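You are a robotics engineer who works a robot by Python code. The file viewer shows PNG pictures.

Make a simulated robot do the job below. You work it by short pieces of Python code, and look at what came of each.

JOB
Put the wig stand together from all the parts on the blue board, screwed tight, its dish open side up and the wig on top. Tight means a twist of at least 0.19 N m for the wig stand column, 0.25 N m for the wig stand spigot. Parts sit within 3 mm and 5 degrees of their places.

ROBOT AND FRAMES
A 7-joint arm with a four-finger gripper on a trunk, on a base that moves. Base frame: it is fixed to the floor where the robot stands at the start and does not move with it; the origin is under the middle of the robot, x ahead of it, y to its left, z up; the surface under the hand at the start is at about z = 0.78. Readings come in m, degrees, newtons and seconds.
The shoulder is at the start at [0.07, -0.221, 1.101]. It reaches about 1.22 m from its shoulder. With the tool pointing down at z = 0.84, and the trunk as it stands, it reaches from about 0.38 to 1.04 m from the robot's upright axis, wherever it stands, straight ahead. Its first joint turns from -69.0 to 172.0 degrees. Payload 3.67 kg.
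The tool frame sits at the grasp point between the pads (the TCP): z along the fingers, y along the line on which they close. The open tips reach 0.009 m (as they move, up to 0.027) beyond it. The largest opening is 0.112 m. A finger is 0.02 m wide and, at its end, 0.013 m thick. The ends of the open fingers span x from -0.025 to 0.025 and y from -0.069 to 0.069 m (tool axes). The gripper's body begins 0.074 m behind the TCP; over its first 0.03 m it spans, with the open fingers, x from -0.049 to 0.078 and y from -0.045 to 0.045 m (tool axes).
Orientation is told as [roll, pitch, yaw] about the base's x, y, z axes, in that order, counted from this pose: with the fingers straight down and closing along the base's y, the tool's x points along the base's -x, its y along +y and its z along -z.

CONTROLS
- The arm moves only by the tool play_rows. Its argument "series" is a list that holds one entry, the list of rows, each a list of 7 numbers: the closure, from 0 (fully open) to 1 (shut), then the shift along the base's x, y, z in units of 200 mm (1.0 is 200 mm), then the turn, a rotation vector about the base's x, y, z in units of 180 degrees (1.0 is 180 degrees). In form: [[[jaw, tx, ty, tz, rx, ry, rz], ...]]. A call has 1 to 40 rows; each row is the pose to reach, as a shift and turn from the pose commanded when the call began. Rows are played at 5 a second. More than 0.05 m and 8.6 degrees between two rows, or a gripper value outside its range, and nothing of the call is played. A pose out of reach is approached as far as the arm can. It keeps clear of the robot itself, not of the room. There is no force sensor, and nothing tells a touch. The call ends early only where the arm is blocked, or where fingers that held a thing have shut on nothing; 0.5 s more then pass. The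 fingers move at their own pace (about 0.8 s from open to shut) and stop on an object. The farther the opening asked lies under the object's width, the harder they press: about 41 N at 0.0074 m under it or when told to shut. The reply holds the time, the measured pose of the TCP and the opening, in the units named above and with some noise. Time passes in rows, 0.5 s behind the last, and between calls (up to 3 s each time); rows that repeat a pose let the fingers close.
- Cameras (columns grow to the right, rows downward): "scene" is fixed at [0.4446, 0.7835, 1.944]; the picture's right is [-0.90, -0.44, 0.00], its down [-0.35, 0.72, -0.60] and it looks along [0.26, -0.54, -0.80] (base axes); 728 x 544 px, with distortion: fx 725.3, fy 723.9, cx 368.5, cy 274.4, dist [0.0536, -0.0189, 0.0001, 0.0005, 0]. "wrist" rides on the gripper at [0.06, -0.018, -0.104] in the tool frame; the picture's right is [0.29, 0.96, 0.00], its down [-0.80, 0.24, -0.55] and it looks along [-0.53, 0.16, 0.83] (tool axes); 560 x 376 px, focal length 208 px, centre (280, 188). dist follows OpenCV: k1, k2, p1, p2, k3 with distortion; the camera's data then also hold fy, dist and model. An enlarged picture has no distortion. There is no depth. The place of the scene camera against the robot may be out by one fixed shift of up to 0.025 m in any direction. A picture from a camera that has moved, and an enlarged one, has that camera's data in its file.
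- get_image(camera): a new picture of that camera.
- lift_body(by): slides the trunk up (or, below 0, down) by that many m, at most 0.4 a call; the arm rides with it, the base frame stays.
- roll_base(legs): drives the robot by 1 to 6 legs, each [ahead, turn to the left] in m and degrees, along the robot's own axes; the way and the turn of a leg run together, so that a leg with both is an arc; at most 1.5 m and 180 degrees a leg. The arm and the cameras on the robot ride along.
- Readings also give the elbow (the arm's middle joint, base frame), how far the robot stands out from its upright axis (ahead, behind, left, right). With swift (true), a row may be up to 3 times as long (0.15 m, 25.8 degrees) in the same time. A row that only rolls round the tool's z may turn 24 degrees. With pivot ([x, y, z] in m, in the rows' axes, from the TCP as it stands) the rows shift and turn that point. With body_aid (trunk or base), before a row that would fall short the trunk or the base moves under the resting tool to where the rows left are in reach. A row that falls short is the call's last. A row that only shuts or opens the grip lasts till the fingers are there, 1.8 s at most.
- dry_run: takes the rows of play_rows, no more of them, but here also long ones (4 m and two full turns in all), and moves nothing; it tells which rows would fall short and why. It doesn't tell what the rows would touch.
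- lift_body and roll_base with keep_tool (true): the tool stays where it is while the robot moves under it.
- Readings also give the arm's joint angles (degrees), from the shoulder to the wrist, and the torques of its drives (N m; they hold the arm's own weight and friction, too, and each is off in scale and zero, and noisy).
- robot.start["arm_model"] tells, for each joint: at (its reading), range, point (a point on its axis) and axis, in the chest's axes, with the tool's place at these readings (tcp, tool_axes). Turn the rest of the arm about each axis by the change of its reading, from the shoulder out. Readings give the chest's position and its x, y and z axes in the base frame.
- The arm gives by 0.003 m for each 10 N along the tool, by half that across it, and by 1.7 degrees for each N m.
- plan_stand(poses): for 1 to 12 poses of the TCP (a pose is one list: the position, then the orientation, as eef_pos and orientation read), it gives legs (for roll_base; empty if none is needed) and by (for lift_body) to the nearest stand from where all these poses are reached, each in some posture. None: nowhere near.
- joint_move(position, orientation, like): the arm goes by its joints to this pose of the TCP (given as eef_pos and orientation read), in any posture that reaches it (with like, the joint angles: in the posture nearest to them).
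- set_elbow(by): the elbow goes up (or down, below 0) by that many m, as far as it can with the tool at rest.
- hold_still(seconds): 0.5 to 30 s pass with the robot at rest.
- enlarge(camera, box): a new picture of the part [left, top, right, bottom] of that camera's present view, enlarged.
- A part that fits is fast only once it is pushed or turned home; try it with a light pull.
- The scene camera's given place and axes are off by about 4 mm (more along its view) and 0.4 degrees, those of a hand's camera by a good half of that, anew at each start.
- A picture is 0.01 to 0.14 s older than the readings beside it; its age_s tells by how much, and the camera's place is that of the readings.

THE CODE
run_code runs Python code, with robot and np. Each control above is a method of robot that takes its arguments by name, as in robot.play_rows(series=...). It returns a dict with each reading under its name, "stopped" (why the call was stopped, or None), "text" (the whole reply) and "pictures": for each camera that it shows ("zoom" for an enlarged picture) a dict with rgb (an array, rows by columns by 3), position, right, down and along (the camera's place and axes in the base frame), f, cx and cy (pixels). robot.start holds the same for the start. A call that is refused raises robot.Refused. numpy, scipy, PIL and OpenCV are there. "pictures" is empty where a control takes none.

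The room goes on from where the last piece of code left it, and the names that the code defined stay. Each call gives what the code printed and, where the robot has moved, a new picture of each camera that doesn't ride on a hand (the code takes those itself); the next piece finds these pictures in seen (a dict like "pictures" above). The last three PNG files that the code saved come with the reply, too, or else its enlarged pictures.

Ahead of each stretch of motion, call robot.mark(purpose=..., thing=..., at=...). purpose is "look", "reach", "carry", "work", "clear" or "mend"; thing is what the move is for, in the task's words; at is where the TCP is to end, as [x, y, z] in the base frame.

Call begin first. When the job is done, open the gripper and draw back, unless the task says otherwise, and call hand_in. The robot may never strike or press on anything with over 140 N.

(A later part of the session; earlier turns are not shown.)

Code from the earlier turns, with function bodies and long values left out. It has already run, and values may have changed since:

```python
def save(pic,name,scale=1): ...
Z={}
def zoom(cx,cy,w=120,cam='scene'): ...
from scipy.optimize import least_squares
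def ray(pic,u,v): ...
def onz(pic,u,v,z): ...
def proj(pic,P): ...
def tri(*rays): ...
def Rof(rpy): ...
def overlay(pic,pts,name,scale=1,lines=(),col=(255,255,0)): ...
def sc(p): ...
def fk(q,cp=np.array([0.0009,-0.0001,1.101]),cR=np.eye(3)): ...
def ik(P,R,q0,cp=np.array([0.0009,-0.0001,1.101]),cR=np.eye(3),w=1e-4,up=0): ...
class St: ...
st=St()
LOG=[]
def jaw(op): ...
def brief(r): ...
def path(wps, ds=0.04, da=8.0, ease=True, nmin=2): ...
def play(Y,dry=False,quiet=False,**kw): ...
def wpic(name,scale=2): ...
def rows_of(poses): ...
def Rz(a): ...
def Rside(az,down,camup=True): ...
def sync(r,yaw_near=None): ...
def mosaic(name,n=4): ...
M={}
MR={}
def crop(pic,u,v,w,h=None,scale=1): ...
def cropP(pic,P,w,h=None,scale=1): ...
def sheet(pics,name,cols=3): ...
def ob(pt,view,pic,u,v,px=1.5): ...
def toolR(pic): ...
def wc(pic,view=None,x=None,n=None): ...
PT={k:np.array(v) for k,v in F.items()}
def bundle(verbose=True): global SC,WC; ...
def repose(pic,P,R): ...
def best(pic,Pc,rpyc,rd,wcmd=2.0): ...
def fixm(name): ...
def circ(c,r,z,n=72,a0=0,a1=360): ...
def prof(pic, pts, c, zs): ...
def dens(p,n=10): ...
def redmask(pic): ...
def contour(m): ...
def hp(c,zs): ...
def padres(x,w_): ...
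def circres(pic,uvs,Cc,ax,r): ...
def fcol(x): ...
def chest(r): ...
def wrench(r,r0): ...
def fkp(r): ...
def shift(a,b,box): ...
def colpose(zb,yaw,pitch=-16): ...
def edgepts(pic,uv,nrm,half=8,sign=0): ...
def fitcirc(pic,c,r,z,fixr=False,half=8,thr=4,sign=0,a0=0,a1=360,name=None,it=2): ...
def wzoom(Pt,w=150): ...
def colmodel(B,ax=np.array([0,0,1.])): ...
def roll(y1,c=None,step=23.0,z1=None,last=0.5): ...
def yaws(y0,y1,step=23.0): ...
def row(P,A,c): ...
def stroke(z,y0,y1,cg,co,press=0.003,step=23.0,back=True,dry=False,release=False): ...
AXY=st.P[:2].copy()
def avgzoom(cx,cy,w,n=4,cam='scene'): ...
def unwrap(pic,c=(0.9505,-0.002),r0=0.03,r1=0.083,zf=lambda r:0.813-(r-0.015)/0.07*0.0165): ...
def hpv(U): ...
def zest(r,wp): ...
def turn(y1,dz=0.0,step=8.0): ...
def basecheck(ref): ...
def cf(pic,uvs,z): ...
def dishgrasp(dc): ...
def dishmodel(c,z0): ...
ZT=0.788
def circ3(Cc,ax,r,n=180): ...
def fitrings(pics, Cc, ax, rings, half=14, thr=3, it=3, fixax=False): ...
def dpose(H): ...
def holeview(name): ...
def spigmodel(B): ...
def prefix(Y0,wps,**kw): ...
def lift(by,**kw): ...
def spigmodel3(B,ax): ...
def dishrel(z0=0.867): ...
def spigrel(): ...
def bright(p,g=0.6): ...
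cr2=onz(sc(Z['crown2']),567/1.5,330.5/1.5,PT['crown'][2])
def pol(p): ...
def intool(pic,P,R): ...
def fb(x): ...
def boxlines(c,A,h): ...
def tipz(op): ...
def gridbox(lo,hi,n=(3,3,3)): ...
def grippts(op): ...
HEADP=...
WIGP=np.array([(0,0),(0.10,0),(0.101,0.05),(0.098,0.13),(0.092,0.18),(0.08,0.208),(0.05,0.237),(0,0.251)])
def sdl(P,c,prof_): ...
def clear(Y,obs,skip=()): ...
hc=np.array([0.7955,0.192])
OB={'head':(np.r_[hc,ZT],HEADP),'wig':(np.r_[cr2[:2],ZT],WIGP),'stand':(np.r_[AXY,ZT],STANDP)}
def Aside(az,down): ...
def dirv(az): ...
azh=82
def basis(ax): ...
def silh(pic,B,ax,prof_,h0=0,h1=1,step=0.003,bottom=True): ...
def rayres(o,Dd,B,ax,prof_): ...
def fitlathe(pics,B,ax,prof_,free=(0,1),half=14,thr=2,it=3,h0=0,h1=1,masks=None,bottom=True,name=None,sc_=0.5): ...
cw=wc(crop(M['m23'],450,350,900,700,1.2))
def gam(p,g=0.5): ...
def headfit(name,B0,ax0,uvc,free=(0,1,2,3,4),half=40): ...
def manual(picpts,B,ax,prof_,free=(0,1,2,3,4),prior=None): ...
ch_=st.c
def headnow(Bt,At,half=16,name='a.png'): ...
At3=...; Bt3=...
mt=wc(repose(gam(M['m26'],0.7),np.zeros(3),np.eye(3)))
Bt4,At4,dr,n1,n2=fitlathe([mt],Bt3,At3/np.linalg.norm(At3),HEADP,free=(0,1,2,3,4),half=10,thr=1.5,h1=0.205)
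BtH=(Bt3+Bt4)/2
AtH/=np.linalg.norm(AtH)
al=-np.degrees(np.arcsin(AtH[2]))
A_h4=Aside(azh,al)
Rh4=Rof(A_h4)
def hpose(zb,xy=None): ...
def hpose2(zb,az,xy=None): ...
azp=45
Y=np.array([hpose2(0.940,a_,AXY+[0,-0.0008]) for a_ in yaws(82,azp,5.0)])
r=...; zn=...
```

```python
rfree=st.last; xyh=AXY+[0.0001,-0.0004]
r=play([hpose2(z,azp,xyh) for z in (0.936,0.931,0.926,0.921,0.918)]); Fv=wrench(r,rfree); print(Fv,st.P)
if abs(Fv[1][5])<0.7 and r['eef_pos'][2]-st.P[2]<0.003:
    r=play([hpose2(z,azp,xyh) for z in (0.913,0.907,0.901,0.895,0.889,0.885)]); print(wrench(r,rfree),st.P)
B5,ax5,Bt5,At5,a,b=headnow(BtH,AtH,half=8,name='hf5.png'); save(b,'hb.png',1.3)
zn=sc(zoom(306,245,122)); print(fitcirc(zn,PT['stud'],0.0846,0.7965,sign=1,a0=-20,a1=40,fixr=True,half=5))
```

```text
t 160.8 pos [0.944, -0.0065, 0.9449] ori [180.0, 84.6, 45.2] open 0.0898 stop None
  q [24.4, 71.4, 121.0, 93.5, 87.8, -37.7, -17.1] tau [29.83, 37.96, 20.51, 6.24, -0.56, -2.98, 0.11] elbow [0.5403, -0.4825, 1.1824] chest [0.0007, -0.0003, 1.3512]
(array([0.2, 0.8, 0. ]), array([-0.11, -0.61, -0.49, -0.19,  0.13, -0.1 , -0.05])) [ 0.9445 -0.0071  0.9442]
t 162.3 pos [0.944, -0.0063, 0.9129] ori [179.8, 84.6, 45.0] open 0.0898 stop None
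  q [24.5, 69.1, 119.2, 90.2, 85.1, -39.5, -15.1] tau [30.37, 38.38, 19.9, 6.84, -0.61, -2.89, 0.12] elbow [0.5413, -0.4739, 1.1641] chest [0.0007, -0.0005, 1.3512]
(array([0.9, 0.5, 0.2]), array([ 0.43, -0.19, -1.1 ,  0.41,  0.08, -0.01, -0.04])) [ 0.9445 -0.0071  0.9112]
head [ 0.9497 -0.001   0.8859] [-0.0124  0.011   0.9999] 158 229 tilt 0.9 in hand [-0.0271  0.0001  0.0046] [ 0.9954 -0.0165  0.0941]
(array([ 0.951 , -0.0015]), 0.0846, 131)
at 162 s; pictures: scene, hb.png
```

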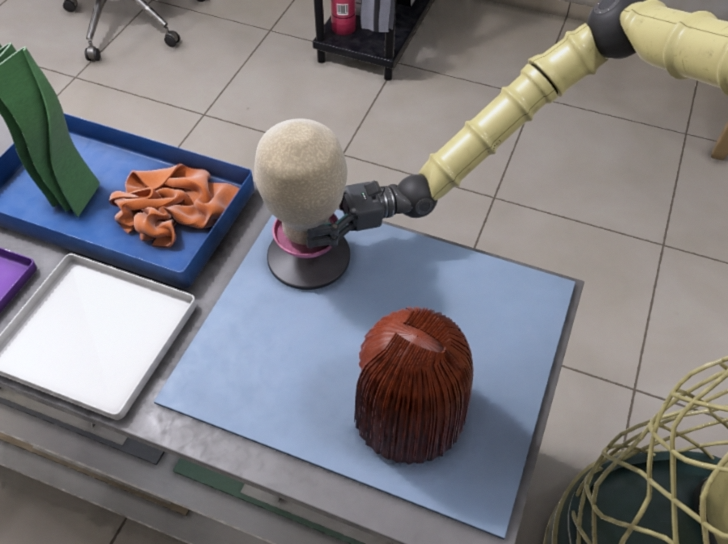

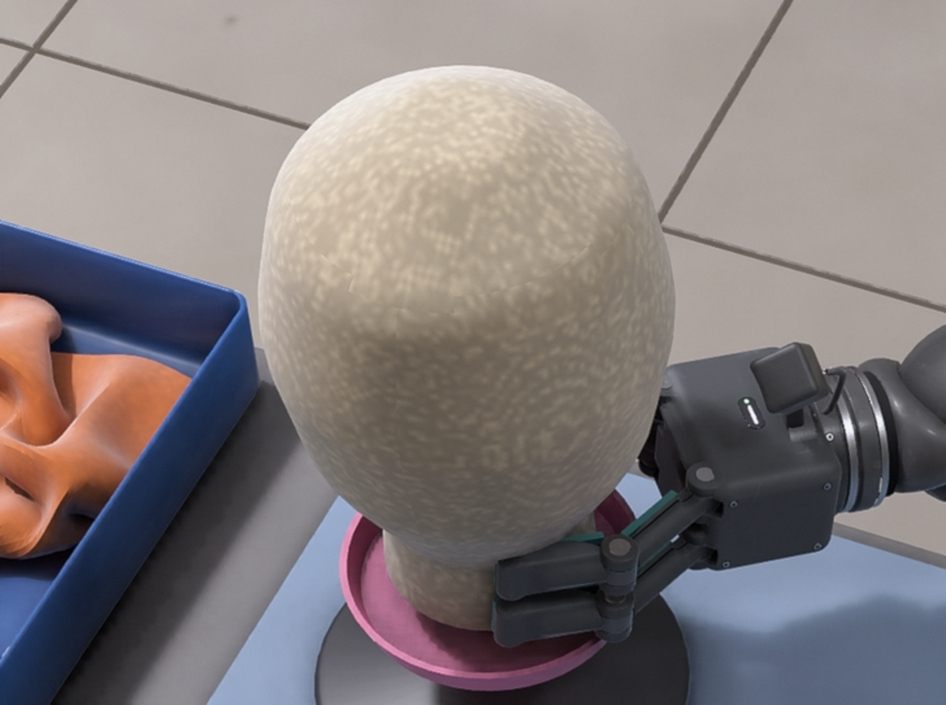

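```python
r1=st.last; g1=zoom(310,215,122)
r=play([hpose2(z,azp,xyh) for z in (0.8825,0.8805,0.8785)]); print(wrench(r,r1),st.P)
g2=zoom(310,215,122); Q=np.array([0.92,0.05,0.99]); pm=proj(sc(g1),Q-[0,0,0.001])-proj(sc(g1),Q)
print('head',shift(g1,g2,(200,60,420,240)),pm,'hand',shift(g1,g2,(570,160,720,320)))
B5,ax5,Bt5,At5,a,b=headnow(BtH,AtH,half=8,name='hf5.png'); save(g2,'hb.png',1.5)
```

```text
t 163.1 pos [0.9428, -0.0061, 0.9099] ori [179.5, 84.5, 44.6] open 0.0898 stop None
  q [24.6, 68.8, 118.9, 89.7, 84.7, -39.8, -14.8] tau [24.75, 34.58, 14.65, 5.65, -0.56, -1.35, 0.18] elbow [0.5399, -0.4713, 1.1619] chest [0.0014, -0.0008, 1.3506]
(array([ 1.6, -0.1,  7.3]), array([-5.62, -3.8 , -5.25, -1.19,  0.05,  1.54,  0.06])) [ 0.9445 -0.0071  0.9047]
head (array([2.7411, 9.6242], dtype=float32), 0.9957249164581299) [0.2296 2.2155] hand (array([1.3124, 8.1155], dtype=float32), 0.9936138987541199)
head [ 0.9492 -0.001   0.8805] [-0.0066 -0.      1.    ] 155 239 tilt 0.4 in hand [-0.0282 -0.0001  0.0047] [ 0.9959 -0.0035  0.0907]
at 163 s; pictures: scene, hb.png
```

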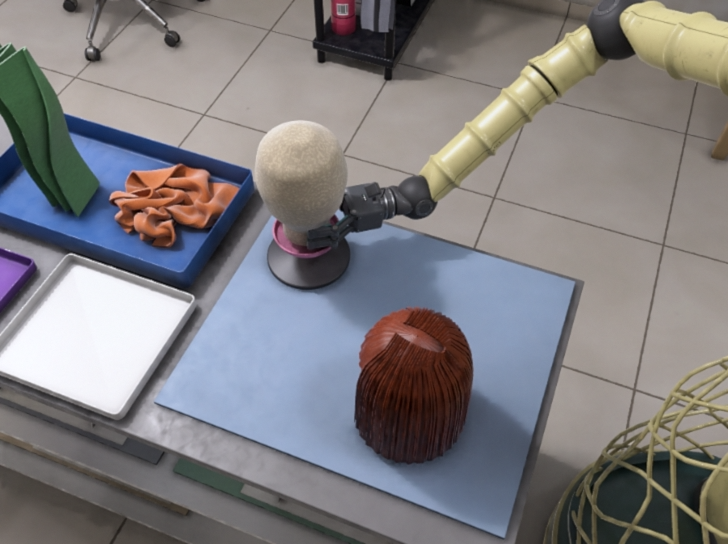

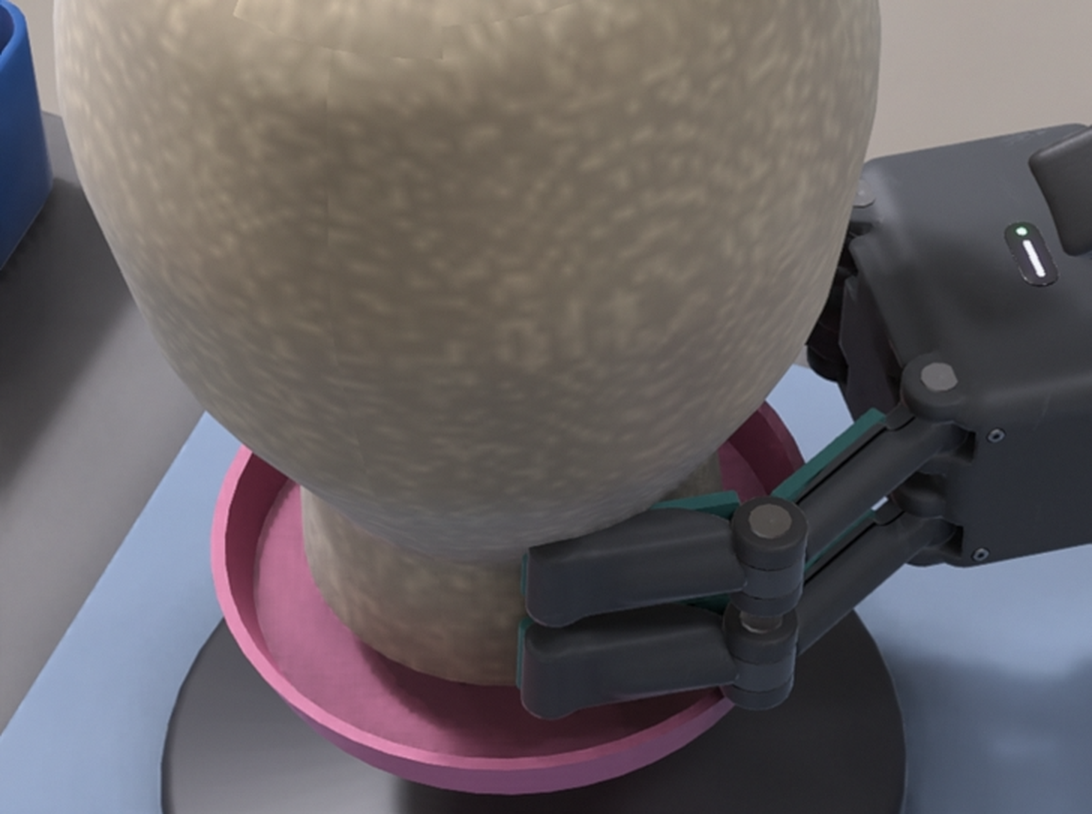

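```python
c27=wc(crop(M['m27'],250,400,500,900,1.1))
def onplane(pic,u,v,P0,n):
    o,d=ray(pic,u,v); return o+d*((P0-o)@n)/(d@n)
print('bottom inner',[pol(onz(c27,*uv,ZT))[:2] for uv in [(5,716),(100,712),(200,718),(300,736),(360,756),(389,769)]],'outer',pol(onz(c27,435,778,ZT)),pol(onz(c27,79,979,ZT)))
print('inner corner',tri(ray(c27,389,769),ray(cw,861,386)),pol(tri(ray(c27,389,769),ray(cw,861,386))[0]),pol(tri(ray(c27,435,778),ray(cw,930,402))[0]))
for az_,uvs in [(52,[(389,769),(370,640),(352,515),(336,405),(296,310)]),(44,[(435,778),(415,640),(395,500),(378,410),(343,305)])]:
    print(az_,[pol(onplane(c27,*uv,cr2,dirv(az_+90)))[[0,2]]-[0,ZT] for uv in uvs])
c26=wc(crop(M['m26'],330,400,660,800,1.2)); save(bright(c26,0.45),'w26.png')
Z['wig3']=zoom(415,385,240); save(Z['wig3'],'wig3.png',1.3); print(shift(Z['crown2'],zoom(415,345,122),(280,100,600,400)))
```

```text
bottom inner [array([  0.087 , 134.5585]), array([  0.0888, 119.6597]), array([  0.0881, 102.038 ]), array([ 0.0868, 79.7989]), array([ 0.0872, 62.2321]), array([ 0.0889, 52.3611])] outer [ 0.0992 44.31    0.788 ] [  0.0956 -53.0278   0.788 ]
inner corner (array([0.6804, 0.2926, 0.7874]), [np.float64(6.0353021187239175e-05), np.float64(6.0353021186963394e-05)]) [ 0.0893 52.9859  0.7874] [ 0.0991 44.2562  0.7883]
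52 [array([0.0886, 0.0003]), array([0.0887, 0.056 ]), array([0.0889, 0.1033]), array([0.089 , 0.1406]), array([0.0822, 0.1685])]
44 [array([0.099 , 0.0003]), array([0.0981, 0.0604]), array([0.0975, 0.1132]), array([0.096 , 0.1433]), array([0.0905, 0.1743])]
(array([0.0038, 0.2619], dtype=float32), 0.9948977828025818)
at 163 s; pictures: w26.png, wig3.png
```

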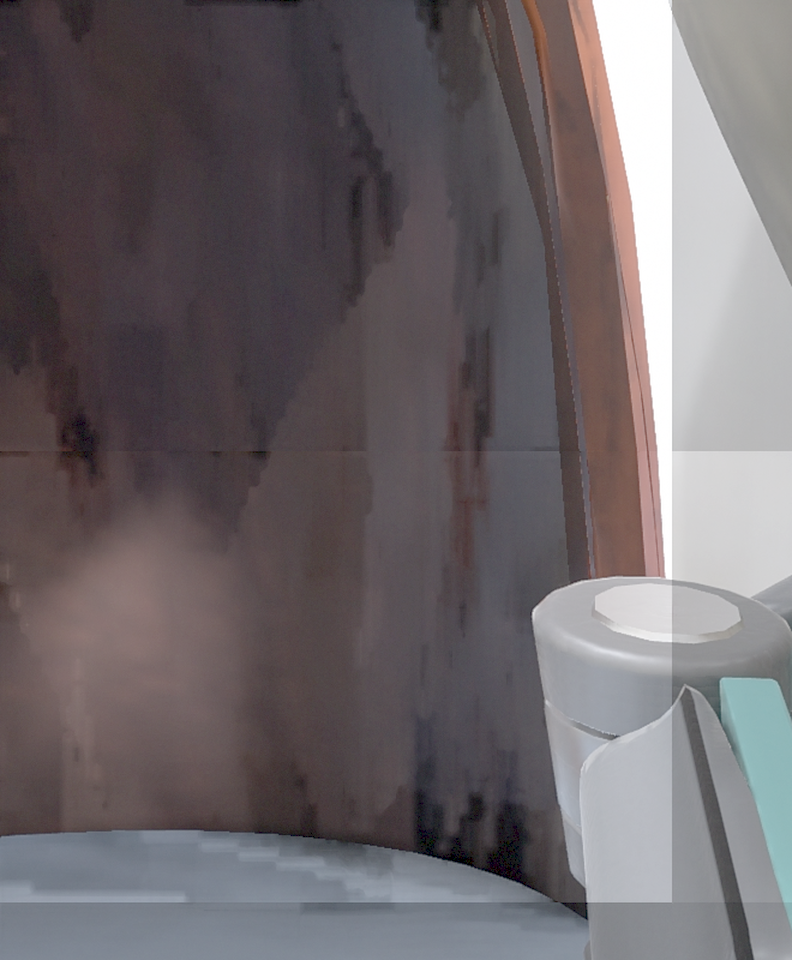

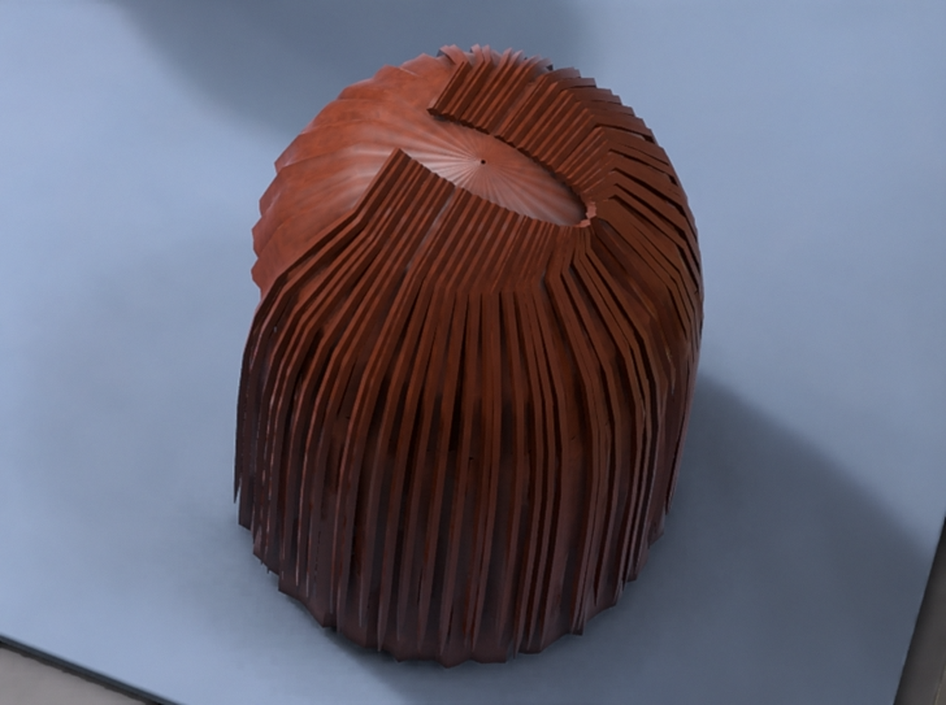

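```python
t2=wc(repose(M['m23'],np.zeros(3),np.eye(3))); tc=crop(t2,450,350,900,700,1.2)
ex=np.array([1.,0,0])
for n,uv,x in [('cap c',(400,600),0.0255),('cap l',(305,606),0.0255),('cap r',(496,606),0.0255),('kn l',(226,625),0.024),('kn r',(566,640),0.024),('pad tip',(886,517),0.025),('pad rear',(640,655),0.025),('back tip',(760,484),0.024),('back mid',(738,515),0.024),('back rear',(545,590),0.024)]:
    print(n,onplane(tc,*uv,ex*x,ex)-[0,0.056,0.009])
def swivel(P,R,cp,cR):
    S=cp+cR@np.array([0.0698,-0.2213,0]); Wp=P-0.2215*R[:,2]; d=Wp-S; L=np.linalg.norm(d); u=d/L; a_,b_=0.521,0.482
    x=(a_**2-b_**2+L*L)/(2*L); h=np.sqrt(max(a_**2-x*x,0)); up=np.array([0,0,1.])-u[2]*u; up/=np.linalg.norm(up); rt=np.cross(u,up)
    return Wp,[S+x*u+h*(np.cos(t)*up+np.sin(t)*rt) for t in np.radians([0,30,60,90,110])],L,(S,u,up,rt)
def swnow():
    r=st.last; Wp,_,L,(S,u,up,rt)=swivel(st.P,st.R,*chest(r)); e=np.array(r['elbow'])-S; return np.degrees(np.arctan2(e@rt,e@up))
print('swivel now',swnow())
OB['head']=(np.r_[AXY,0.8802],HEADP)
def armclear(Y,step=1):
    for i,y in list(enumerate(Y))[::step]:
        Rm=Rof(y[3:6]); Wp,E,L,_=swivel(y[:3],Rm,*chest(st.last)); o_=[];b_=[]
        for e in E:
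            Pf=Wp+np.linspace(0,1,25)[:,None]*(e-Wp); o_.append(min(sdl(Pf,*OB[k]).min() for k in('head','stand'))-0.044); b_.append(np.degrees(np.arccos((Wp-e)@Rm[:,2]/np.linalg.norm(Wp-e))))
        print(i,y[:3].round(3),round(y[5]+180),'L %.2f'%L,np.round(o_,3),np.round(b_))
wcen=cr2[:2]+[-0.0003,0.0003]
def wgrip(th,depth=0.0,h=0.05,a=3,rm=0.0935,az=None):
    A=Aside(th+90 if az is None else az,a); tip=np.r_[wcen,ZT+h-0.0014]+rm*dirv(th)+depth*dirv(th+90); return tip-0.0265*Rof(A)[:,2],A
Pw,Aw=wgrip(58); Pwp,Awp=wgrip(58,-0.04,h=0.056,rm=0.092,az=153); print(Pw,Pwp)
Prel=st.P+[0,0,0.0055]
Y=prefix([row(st.P+[0,0,0.004],st.rpy,0.0)],[(Prel-0.075*dirv(45)+[0,0,0.002],Aside(45,-4),0.0),((0.80,-0.045,0.915),Aside(55,3),jaw(0.06)),((0.785,0.12,0.90),Aside(80,5),jaw(0.04)),((0.79,0.29,0.88),Aside(108,5),jaw(0.036)),((0.765,0.305,0.855),Aside(138,4),jaw(0.036)),(Pwp,Awp,jaw(0.036))],ds=0.035,da=7)
clear(Y[3:],OB); armclear(np.r_[Y,[row(Pw,Aw,0.7)]],2); armclear([Y[-1],row(Pw,Aw,0.7)]); r=play(np.r_[Y,[row(Pw,Aw,0.7)]],dry=True)
```

```text
cap c [ 0.0255 -0.1273 -0.0472]
cap l [ 0.0255 -0.1299 -0.0509]
cap r [ 0.0255 -0.1232 -0.0446]
kn l [ 0.024  -0.133  -0.0528]
kn r [ 0.024  -0.1193 -0.0441]
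pad tip [ 0.025  -0.1129 -0.0028]
pad rear [ 0.025  -0.1137 -0.0454]
back tip [ 0.024  -0.1264 -0.0009]
back mid [ 0.024  -0.1236 -0.0114]
back rear [ 0.024  -0.1247 -0.0374]
swivel now 76.70184450623462
[0.6984 0.2869 0.838 ] [0.7327 0.2665 0.844 ]
{'head': (0.0262, 'ball', 14), 'wig': (-0.0265, 'dist-', 21), 'stand': (0.0083, 'ball', 15), 'table': (0.0115, 'box', 21)}
0 [ 0.945 -0.007  0.909] 45 L 0.76 [0.118 0.118 0.118 0.118 0.118] [89. 72. 52. 32. 22.]
2 [ 0.916 -0.048  0.911] 45 L 0.74 [0.162 0.168 0.168 0.168 0.168] [91. 72. 52. 31. 21.]
4 [ 0.853 -0.057  0.914] 47 L 0.69 [0.206 0.222 0.222 0.222 0.222] [91. 71. 48. 26. 17.]
6 [ 0.797 -0.039  0.915] 57 L 0.65 [0.225 0.24  0.24  0.24  0.24 ] [88. 65. 41. 21. 19.]
8 [0.788 0.026 0.909] 67 L 0.67 [0.178 0.192 0.192 0.192 0.192] [85. 63. 40. 23. 24.]
10 [0.785 0.093 0.903] 76 L 0.70 [0.129 0.14  0.14  0.14  0.14 ] [84. 62. 40. 26. 28.]
12 [0.786 0.16  0.896] 86 L 0.73 [0.08  0.086 0.086 0.086 0.086] [83. 62. 43. 32. 35.]
14 [0.788 0.226 0.89 ] 94 L 0.77 [0.042 0.042 0.042 0.042 0.042] [83. 63. 46. 38. 41.]
16 [0.79  0.286 0.882] 106 L 0.83 [0.019 0.014 0.017 0.019 0.019] [84. 68. 54. 50. 53.]
18 [0.785 0.299 0.871] 119 L 0.88 [ 0.013  0.001 -0.002  0.009  0.009] [90. 77. 68. 66. 70.]
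20 [0.772 0.304 0.859] 133 L 0.92 [0.032 0.01  0.002 0.014 0.016] [98. 88. 82. 82. 86.]
22 [0.75  0.291 0.849] 146 L 0.95 [0.049 0.026 0.016 0.025 0.028] [107. 100.  96.  97. 101.]
24 [0.733 0.266 0.844] 153 L 0.95 [0.051 0.028 0.019 0.027 0.028] [111. 104. 102. 103. 107.]
0 [0.733 0.266 0.844] 153 L 0.95 [0.051 0.028 0.019 0.027 0.028] [111. 104. 102. 103. 107.]
1 [0.698 0.287 0.838] 148 L 0.92 [0.066 0.048 0.039 0.046 0.05 ] [105.  96.  91.  93.  97.]
26 rows; every row is in reach
at 163 s; pictures: scene
```

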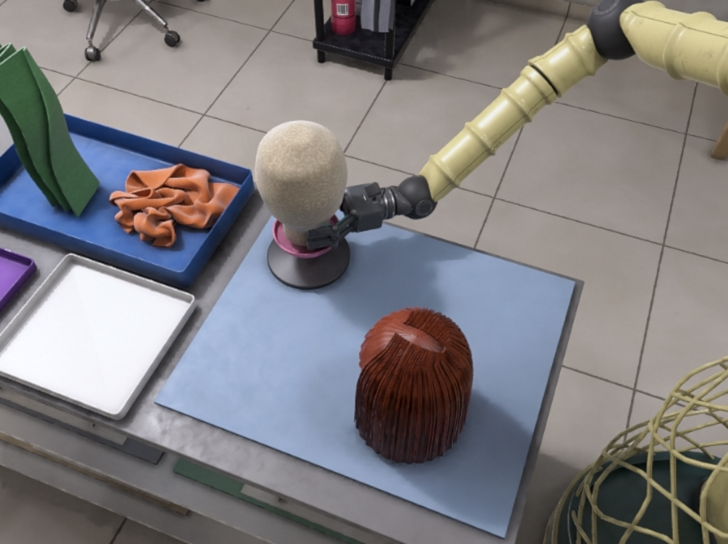

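```python
from scipy.spatial import cKDTree
def wigcloud(c,face=-4.5):
    P=[]
    for h in np.arange(0,0.25,0.004):
        ro=np.interp(h,WIGP[1:,1],WIGP[1:,0]); a0,a1=(face+47.5,face+312.5) if h<0.172 else (0,360)
        for r_ in (ro,ro-0.006,ro-0.012): P.append(circ(c,max(r_,0),c[2]+h,130,a0,a1))
    return np.concatenate(P)
WT=cKDTree(wigcloud(np.r_[wcen,ZT]))
def wigclear(Y):
    print('wig',[round(WT.query(np.concatenate(list(grippts(0.112*(1-y[6])).values()))@Rof(y[3:6]).T+y[:3])[0].min()*1e3) for y in Y])
cw_=jaw(0.036)
Y=prefix([row(st.P+[0,0,0.004],st.rpy,0.0)],[(Prel-0.075*dirv(45)+[0,0,0.002],Aside(45,-4),0.0),((0.80,-0.04,0.915),Aside(56,3),jaw(0.06)),((0.765,0.13,0.90),Aside(80,5),jaw(0.04)),((0.765,0.325,0.875),Aside(112,5),cw_),((0.755,0.310,0.853),Aside(142,4),cw_),(Pwp,Awp,cw_)],ds=0.035,da=7)
OBs={k:OB[k] for k in('head','stand')}
clear(Y[:4],OBs); clear(Y[4:],OBs); wigclear(np.r_[Y,[row(Pw,Aw,cw_)]]); armclear(Y[12:],1); r=play(np.r_[Y,[row(Pw,Aw,0.7)]],dry=True)
for y in Y[:6]: print(y); clear([y],OBs)
```

```text
{'head': (0.0015, 'dist-', 1), 'stand': (0.0024, 'dist-', 0), 'table': (0.0514, 'ball', 0)}
{'head': (0.0329, 'dist+', 0), 'stand': (0.0268, 'dist+', 0), 'table': (0.0115, 'box', 20)}
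wig [214, 216, 219, 207, 192, 177, 154, 123, 93, 67, 49, 35, 36, 35, 38, 31, 28, 33, 34, 34, 32, 22, 9, 14, 17, 10]
0 [0.765 0.175 0.896] 86 L 0.72 [0.092 0.099 0.1   0.1   0.1  ] [83. 62. 42. 30. 32.]
1 [0.765 0.209 0.893] 90 L 0.74 [0.076 0.078 0.079 0.079 0.079] [83. 62. 43. 32. 35.]
2 [0.765 0.243 0.889] 94 L 0.76 [0.064 0.061 0.064 0.064 0.064] [83. 63. 44. 35. 38.]
3 [0.765 0.278 0.885] 99 L 0.79 [0.056 0.05  0.055 0.056 0.056] [83. 64. 47. 39. 42.]
4 [0.765 0.311 0.88 ] 105 L 0.82 [0.054 0.042 0.042 0.054 0.054] [83. 66. 51. 45. 49.]
5 [0.765 0.325 0.875] 112 L 0.85 [0.05  0.034 0.03  0.044 0.048] [86. 70. 57. 54. 57.]
6 [0.764 0.324 0.87 ] 119 L 0.87 [0.044 0.026 0.02  0.034 0.037] [89. 75. 65. 63. 66.]
7 [0.763 0.322 0.865] 126 L 0.89 [0.045 0.022 0.014 0.027 0.032] [93. 80. 73. 72. 75.]
8 [0.76  0.318 0.86 ] 133 L 0.92 [0.047 0.022 0.013 0.024 0.031] [97. 87. 81. 80. 84.]
9 [0.757 0.312 0.855] 140 L 0.94 [0.052 0.027 0.016 0.026 0.034] [102.  93.  89.  89.  93.]
10 [0.749 0.298 0.849] 146 L 0.95 [0.055 0.031 0.021 0.029 0.035] [107. 100.  96.  97. 101.]
11 [0.738 0.277 0.846] 151 L 0.95 [0.052 0.029 0.02  0.029 0.03 ] [110. 103. 100. 102. 105.]
12 [0.733 0.266 0.844] 153 L 0.95 [0.051 0.028 0.019 0.027 0.028] [111. 104. 102. 103. 107.]
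26 rows; every row is in reach
[   0.9445   -0.0071    0.9087    0.       95.6531 -135.        0.    ]
{'head': (0.0033, 'dist-', 0), 'stand': (0.0024, 'dist-', 0), 'table': (0.0514, 'ball', 0)}
[   0.9361   -0.0222    0.9094    0.       95.5747 -135.        0.    ]
{'head': (0.0015, 'dist-', 0), 'stand': (0.0038, 'dist-', 0), 'table': (0.0525, 'ball', 0)}
[   0.915    -0.0493    0.9109    0.       94.9528 -135.        0.    ]
{'head': (0.0146, 'dist-', 0), 'stand': (0.0078, 'dist-', 0), 'table': (0.0565, 'ball', 0)}
[   0.8836   -0.0599    0.9125    0.       93.5994 -134.8199    0.0102]
{'head': (0.0356, 'dist+', 0), 'stand': (0.0273, 'dist+', 0), 'table': (0.0635, 'ball', 0)}
[   0.8494   -0.0557    0.9137    0.       91.1063 -132.027     0.1588]
{'head': (0.0329, 'dist+', 0), 'stand': (0.0268, 'dist+', 0), 'table': (0.0744, 'ball', 0)}
[   0.8159   -0.0477    0.9147    0.       88.2686 -127.4525    0.3649]
{'head': (0.039, 'dist+', 0), 'stand': (0.0357, 'dist+', 0), 'table': (0.0803, 'box', 0)}
at 163 s; pictures: scene
```

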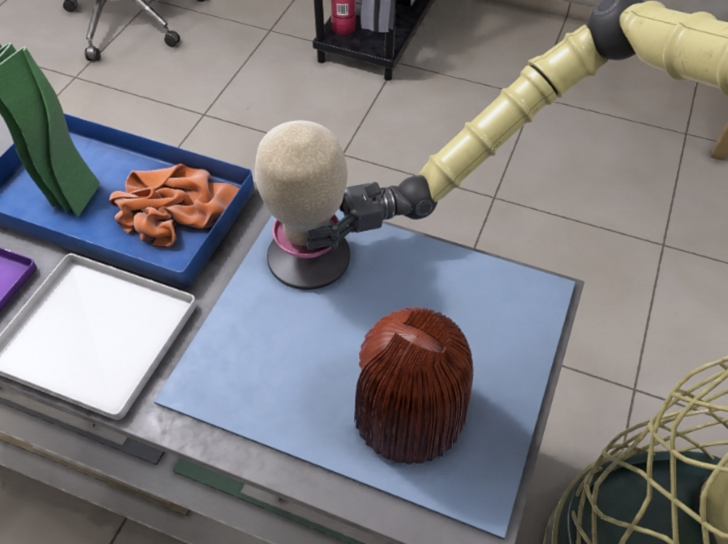

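```python
Pout=Prel-0.08*dirv(45)+[0,0,0.001]
robot.mark(purpose='clear',thing='wig stand head',at=Pout.round(4).tolist())
Y=prefix([row(st.P+[0,0,0.004],st.rpy,0.0)],[(Pout,Aside(45,-4),0.0)],ds=0.025)
r=play(Y); wpic('w28'); mosaic('m28'); print(fixm('m28'),st.P)
g3=zoom(310,215,122); print('head shift',shift(g2,g3,(200,60,420,240))); save(g3,'hb.png',1.5)
m_=wc(M['m28'])
print(fitlathe([m_],np.r_[AXY,0.8805],[0,0,1],HEADP,free=(0,1,2,3,4),half=10,name='hf6.png'))
print(fitrings([m_],np.r_[AXY,0.8672],[0,0,1],[(0.066,0.012,1),(0.063,0.012,1)],half=6,fixax=True))
```

```text
t 165.1 pos [0.8858, -0.0616, 0.9128] ori [179.7, 85.7, 44.7] open 0.1116 stop None
  q [18.2, 76.4, 118.2, 97.7, 88.1, -45.4, -16.7] tau [23.62, 41.46, 14.18, 4.63, -0.43, -1.77, 0.22] elbow [0.5197, -0.5144, 1.2122] chest [0.0015, -0.0007, 1.3505]
mosaic m28 9.4 s [0. 0. 0.] (829.9, 1120.0, 752.0) (829.9, 1120.0, 752.0)
(array([ 0.8872, -0.0626,  0.9116]), array([179.9862,  85.9048,  44.9281])) [ 0.888  -0.0637  0.9112]
head shift (array([-0.9612, -0.1586], dtype=float32), 0.9985232949256897)
(array([ 0.95  , -0.0011,  0.8812]), array([-0.0211, -0.0161,  0.9996]), np.float64(0.0), 116, 116)
(array([ 0.9506, -0.0006,  0.8669]), array([0., 0., 1.]), 64, 110)
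at 165 s; pictures: scene, w28.png, hb.png, hf6.png
```

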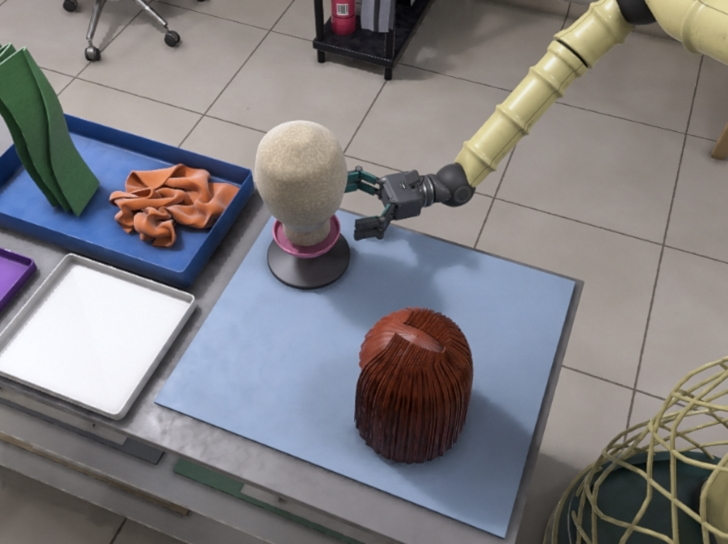

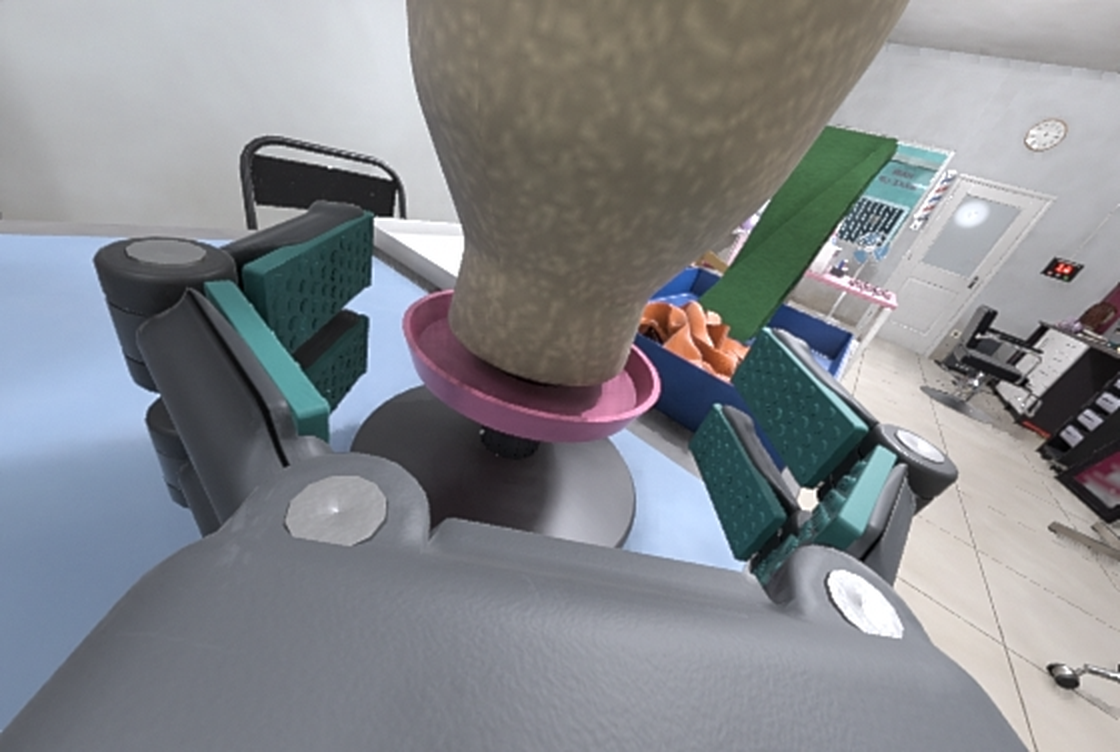

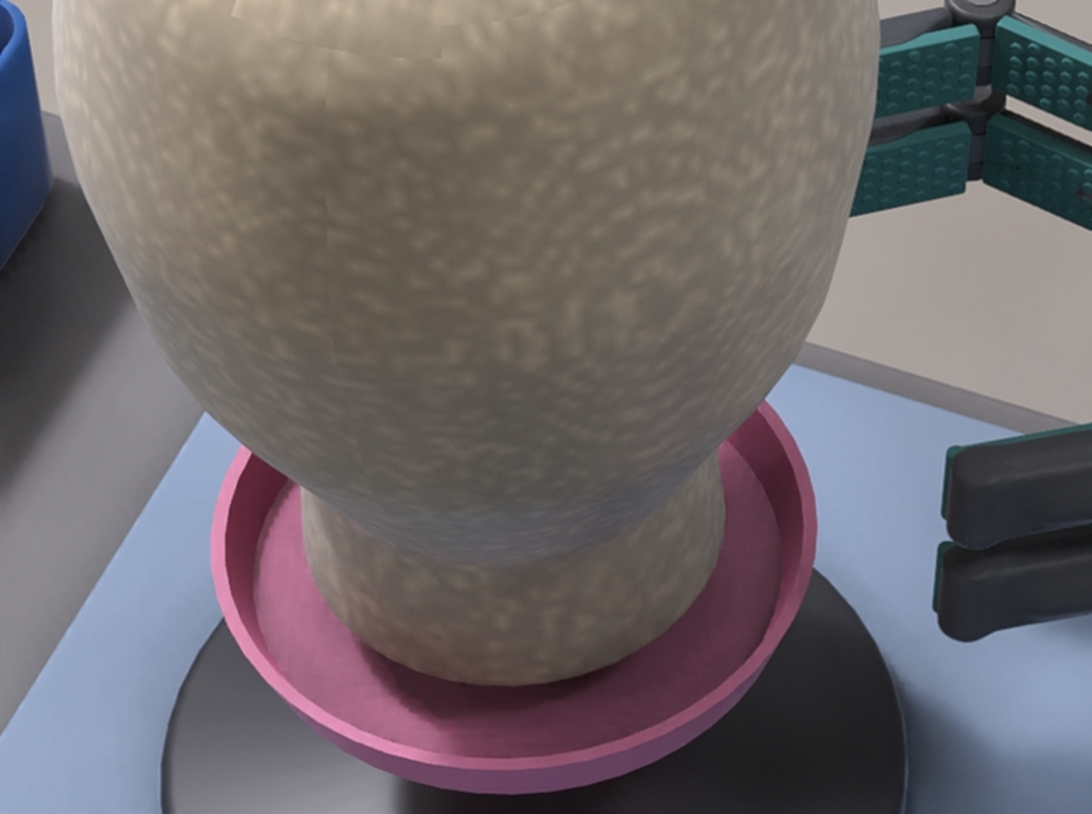

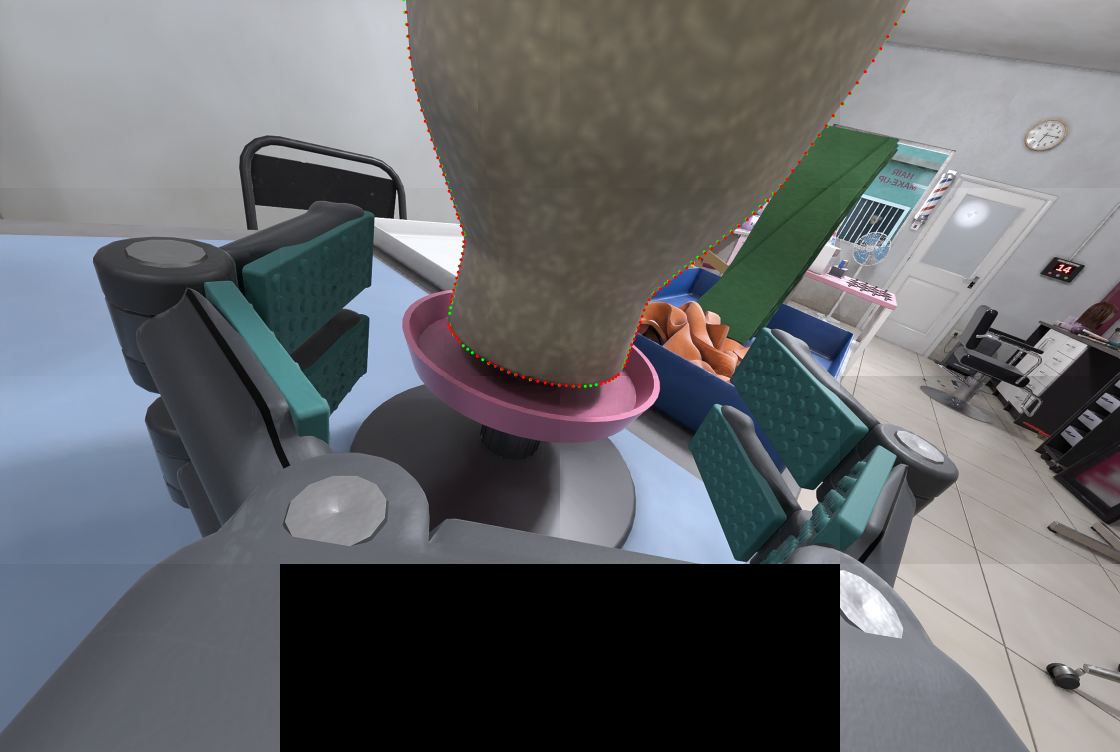

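```python
S3=sc(Z['spig3']); G3=sc(g3)
top=fitrings([S3],np.r_[AXY,0.8672],[0,0,1],[(0.008,0.062,1),(0.024,0.013,1),(0.066,0.012,0.3),(0.063,0.012,0.3)],half=3,thr=1,fixax=True); print(top)
print('collar top',fitcirc(S3,AXY,0.024,0.8802,half=3,thr=1,a0=40,a1=200),fitcirc(S3,AXY,0.024,0.8802,half=3,thr=1))
print('neck bottom',fitcirc(G3,AXY,0.0455,0.8802,half=4,thr=1,a0=35,a1=205))
print('dish',fitcirc(S3,AXY,0.066,0.8792,half=3),fitcirc(G3,AXY,0.066,0.8792,half=3,a0=10,a1=230))
print('neck on table',fitcirc(sc(Z['head']),hc,0.0455,ZT,half=4,thr=1,a0=60,a1=180))
print(fitlathe([m_],np.r_[AXY,0.8805],[0,0,1],HEADP,free=(0,1,2),half=10))
def outline(pic,B,half=8):
    P,uv,n=silh(pic,B,np.array([0,0,1.]),HEADP,step=0.0015,bottom=False); H,Wd=pic['rgb'].shape[:2]; ok=(uv[:,0]>half)&(uv[:,0]<Wd-half)&(uv[:,1]>half)&(uv[:,1]<H-half)
    e,sv=edgepts(pic,uv[ok],n[ok],half); rr=rayres(np.array(pic['position']),np.array([ray(pic,*p)[1] for p in e]),B,np.array([0,0,1.]),HEADP)
    h=P[ok][:,2]-B[2]; side=(P[ok]-B)[:,:2]@np.cross([0,0,1],B-pic['position'])[:2]>0
    for a_,b_ in [(0,.02),(.02,.04),(.045,.07),(.07,.095),(.096,.12),(.12,.148),(.148,.176),(.176,.2),(.2,.216),(.216,.233)]:
        k=(h>=a_)&(h<b_)&(sv>2)
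        if (k&side).any() and (k&~side).any(): print('  h',a_,b_,'dr %.2f'%(500*(np.median(rr[k&side])+np.median(rr[k&~side]))),'lat %.2f'%(500*(np.median(rr[k&side])-np.median(rr[k&~side]))))
Bh=np.array([0.9498,-0.001,0.8803])
outline(m_,Bh); Z['hs']=zoom(303,190,200); print('scene'); outline(sc(Z['hs']),Bh,6); save(Z['hs'],'hs.png',1.3)
```

```text
(array([ 0.9507, -0.0024,  0.865 ]), array([0., 0., 1.]), 592, 689)
collar top (array([ 0.9507, -0.0026]), np.float64(0.02550250532171165), 127) (array([ 0.9502, -0.0013]), np.float64(0.024268005735688682), 118)
neck bottom (array([ 0.9501, -0.0025]), np.float64(0.04565277207102578), 178)
dish (array([ 0.9493, -0.0007]), np.float64(0.06590785038263747), 181) (array([ 0.9493, -0.0008]), np.float64(0.0659403054302523), 163)
neck on table (array([0.7933, 0.1964]), np.float64(0.041675097536826265), 103)
(array([ 0.9484, -0.0024,  0.8813]), array([0., 0., 1.]), np.float64(0.0), 109, 109)
  h 0 0.02 dr 0.36 lat -0.19
  h 0.02 0.04 dr 0.03 lat -0.11
  h 0.045 0.07 dr 0.71 lat -0.22
  h 0.07 0.095 dr 0.95 lat -0.29
  h 0.096 0.12 dr 0.58 lat -0.23
scene
  h 0 0.02 dr 0.33 lat -0.58
  h 0.02 0.04 dr 0.49 lat -0.47
  h 0.045 0.07 dr -1.60 lat -1.11
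  h 0.07 0.095 dr 0.59 lat -0.67
  h 0.096 0.12 dr 0.27 lat -0.91
  h 0.12 0.148 dr 1.11 lat -0.97
  h 0.148 0.176 dr 1.20 lat -0.96
  h 0.176 0.2 dr 0.23 lat -0.94
  h 0.2 0.216 dr 1.42 lat -0.54
at 165 s; pictures: hs.png
```

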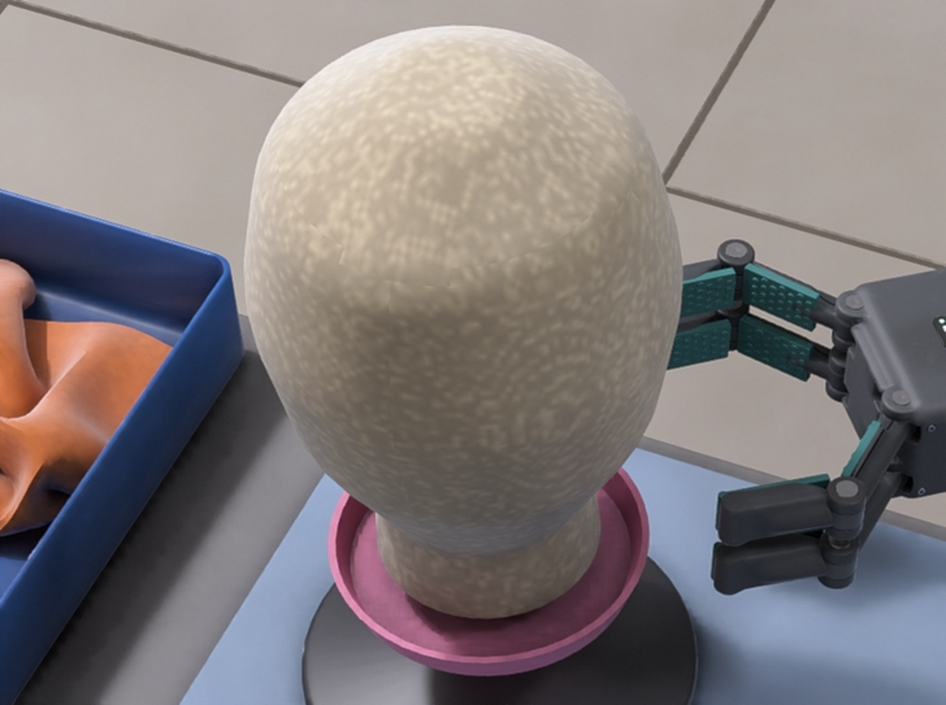

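```python
zw=zoom(266,175,150,'wrist'); P28,R28=best(M['m28_raw'],*MR['m28']); zw=wc(repose(gam(crop(zw,280,188,560,376,2),0.7),P28,R28))
def joint(items,c0,r0):
    data=[]
    for pic,a0,a1,half in items:
        uv=proj(pic,circ(c0,r0,c0[2],120,a0,a1)); t=np.gradient(uv,axis=0); n=np.c_[t[:,1],-t[:,0]]; n/=np.linalg.norm(n,axis=1)[:,None]
        e,sv=edgepts(pic,uv,n,half); e=e[sv>0.8]; data.append((pic,e))
    def f(x):
        x=x*1e-3; o=[]
        for pic,e in data:
            uv=proj(pic,circ(x[:2],x[3],x[2],1440)); t=np.gradient(uv,axis=0); n=np.c_[t[:,1],-t[:,0]]; n/=np.linalg.norm(n,axis=1)[:,None]
            i=cKDTree(uv).query(e)[1]; o.append(((e-uv[i])*n[i]).sum(1)*np.linalg.norm(x[:3]-pic['position'])/pic['f']*1e3)
        return np.concatenate(o)
    s=least_squares(f,np.r_[c0,r0]*1e3,loss='cauchy',f_scale=0.15,diff_step=None); return s.x,int((np.abs(s.fun)<0.25).sum()),len(s.fun)
nk=joint([(G3,35,205,4),(zw,160,290,9)],np.array([0.9496,-0.0015,0.8811]),0.0457); print('neck',nk)
di=joint([(G3,10,230,3),(zw,110,345,6)],np.array([0.9495,-0.0012,0.8792]),0.066); print('dish',di)
overlay(zw,[],'j.png',1,[circ(x[:2]*1e-3,x[3]*1e-3,x[2]*1e-3) for x in (nk[0],di[0])]+[circ((0.9499,-0.001),0.0243,0.8672)])
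overlay(cropP(bright(S3,0.5),np.r_[AXY,0.89],260,260,4),[],'k.png',1,[circ((0.9499,-0.001),0.0243,0.8672),circ((0.9499,-0.001),0.0243,0.8802),circ((0.9499,-0.001),0.008,0.9292)])
```

```text
neck (array([949.4102,  -1.6745, 880.3708,  44.8948]), 189, 239)
dish (array([949.2442,  -0.7021, 879.4271,  65.9024]), 147, 202)
at 165 s; pictures: j.png, k.png
```

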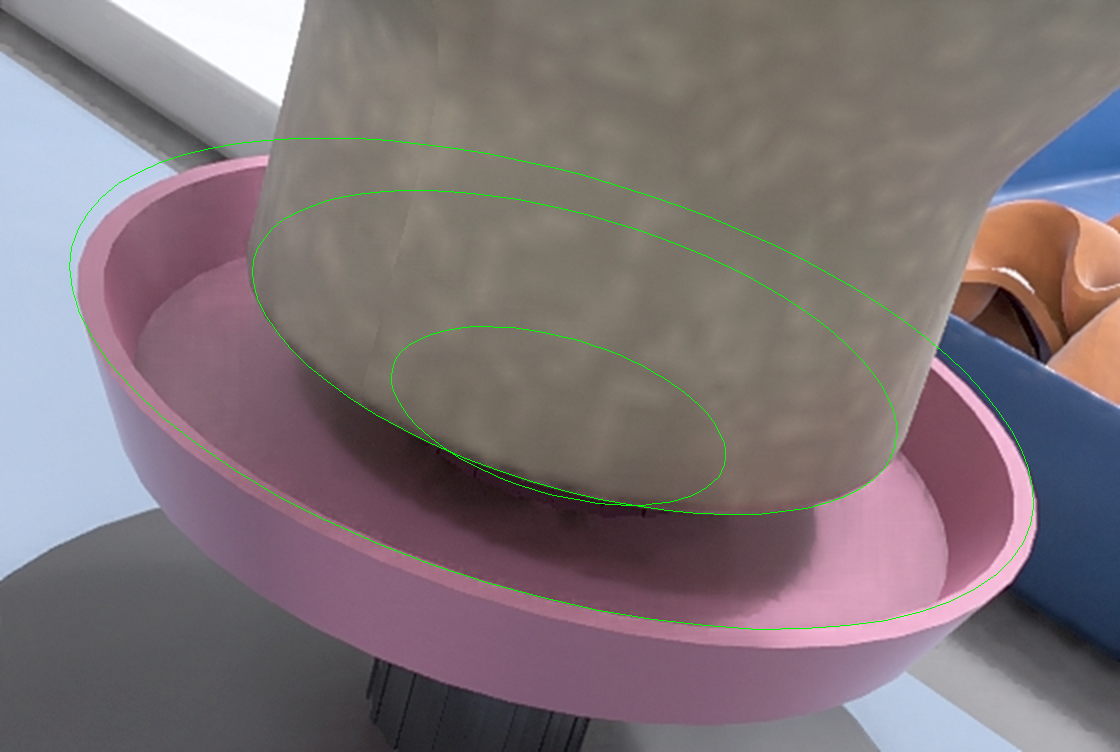

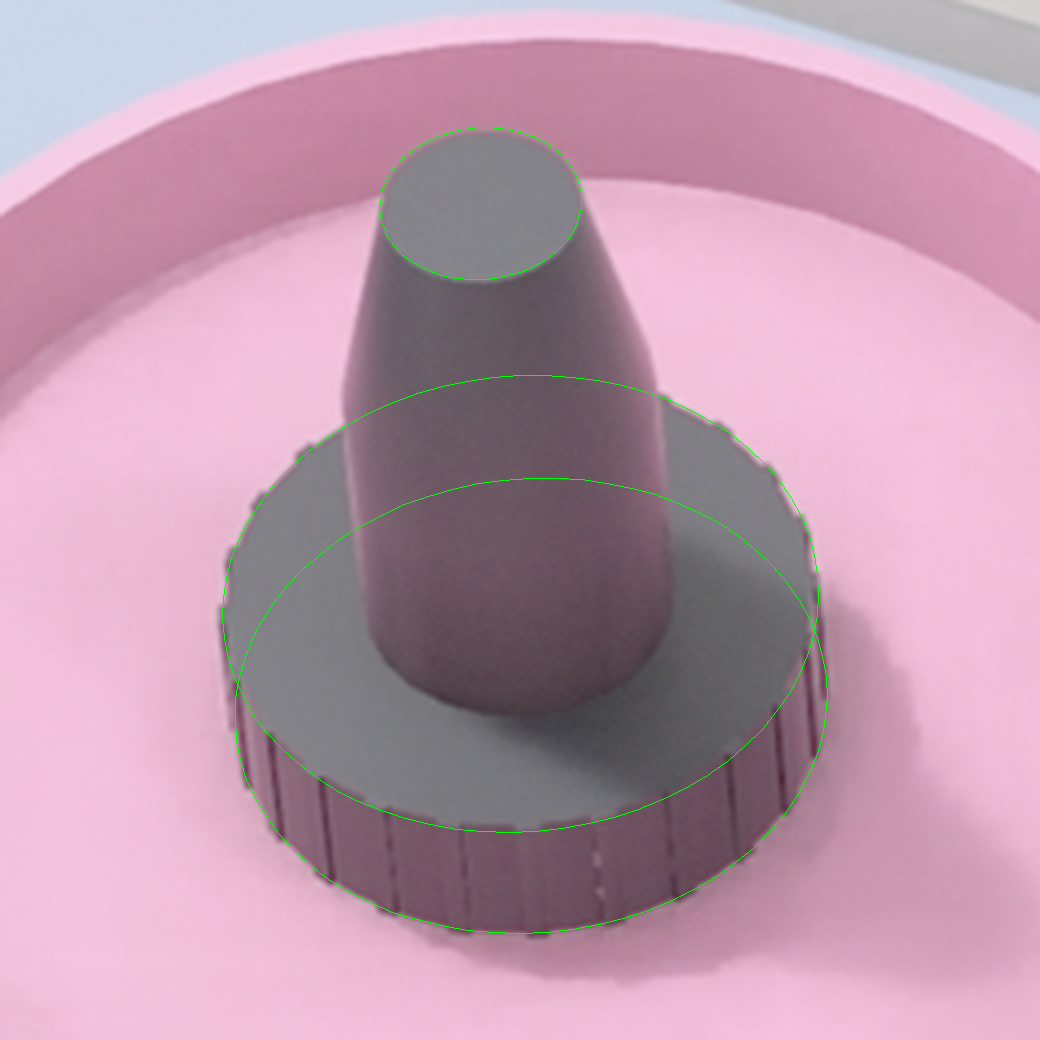

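```python
def mfit(pic,e,c0,r_,fixr=True):
    e=np.array(e,float)
    def f(x):
        x=x*1e-3; uv=proj(pic,circ(x[:2],r_,x[2],2880)); t=np.gradient(uv,axis=0); n=np.c_[t[:,1],-t[:,0]]; n/=np.linalg.norm(n,axis=1)[:,None]
        i=cKDTree(uv).query(e)[1]; return ((e-uv[i])*n[i]).sum(1)
    s=least_squares(f,np.array(c0)*1e3,loss='soft_l1'); return s.x*1e-3,s.fun.round(1)
d0,e_=mfit(zw,[(78,280),(200,462),(300,525),(420,581),(550,620),(700,643),(830,646),(930,622),(1010,570),(1036,510),(945,365),(265,156),(190,167),(110,210)],[0.9495,-0.001,0.878],0.066); print(d0,e_)
d1=fitrings([zw],d0-[0,0,0.012],[0,0,1],[(0.066,0.012,1),(0.063,0.012,1)],half=4,thr=1,fixax=True); print(d1)
for r_ in (0.045,0.0455,0.046):
    n0,e_=mfit(zw,[(247,262),(262,322),(310,372),(400,427),(500,470),(600,499),(700,513),(790,511),(860,490),(897,457)],[0.9495,-0.001,0.88],r_)
    print(r_,n0,fitrings([zw],n0,[0,0,1],[(r_,0,1)],half=4,thr=1.5,fixax=True))
```

```text
[ 0.95   -0.0013  0.8772] [ 3.   0.2 -0.5 -2.9 -2.   0.7 -0.5  4.2  5.  -2.  -0.9  0.9 -2.3 -0.2]
(array([ 0.9503, -0.0014,  0.8652]), array([ 0., -0.,  1.]), 246, 248)
0.045 [ 0.947  -0.0034  0.8822] (array([ 0.9488, -0.0019,  0.8807]), array([-0., -0.,  1.]), 72, 72)
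0.0455 [ 0.9487 -0.002   0.8812] (array([ 0.9505, -0.0005,  0.8798]), array([-0., -0.,  1.]), 72, 72)
0.046 [ 0.9503 -0.0007  0.8803] (array([0.9522, 0.0009, 0.8788]), array([-0., -0.,  1.]), 71, 72)
at 165 s; pictures: none, as the robot has not moved
```

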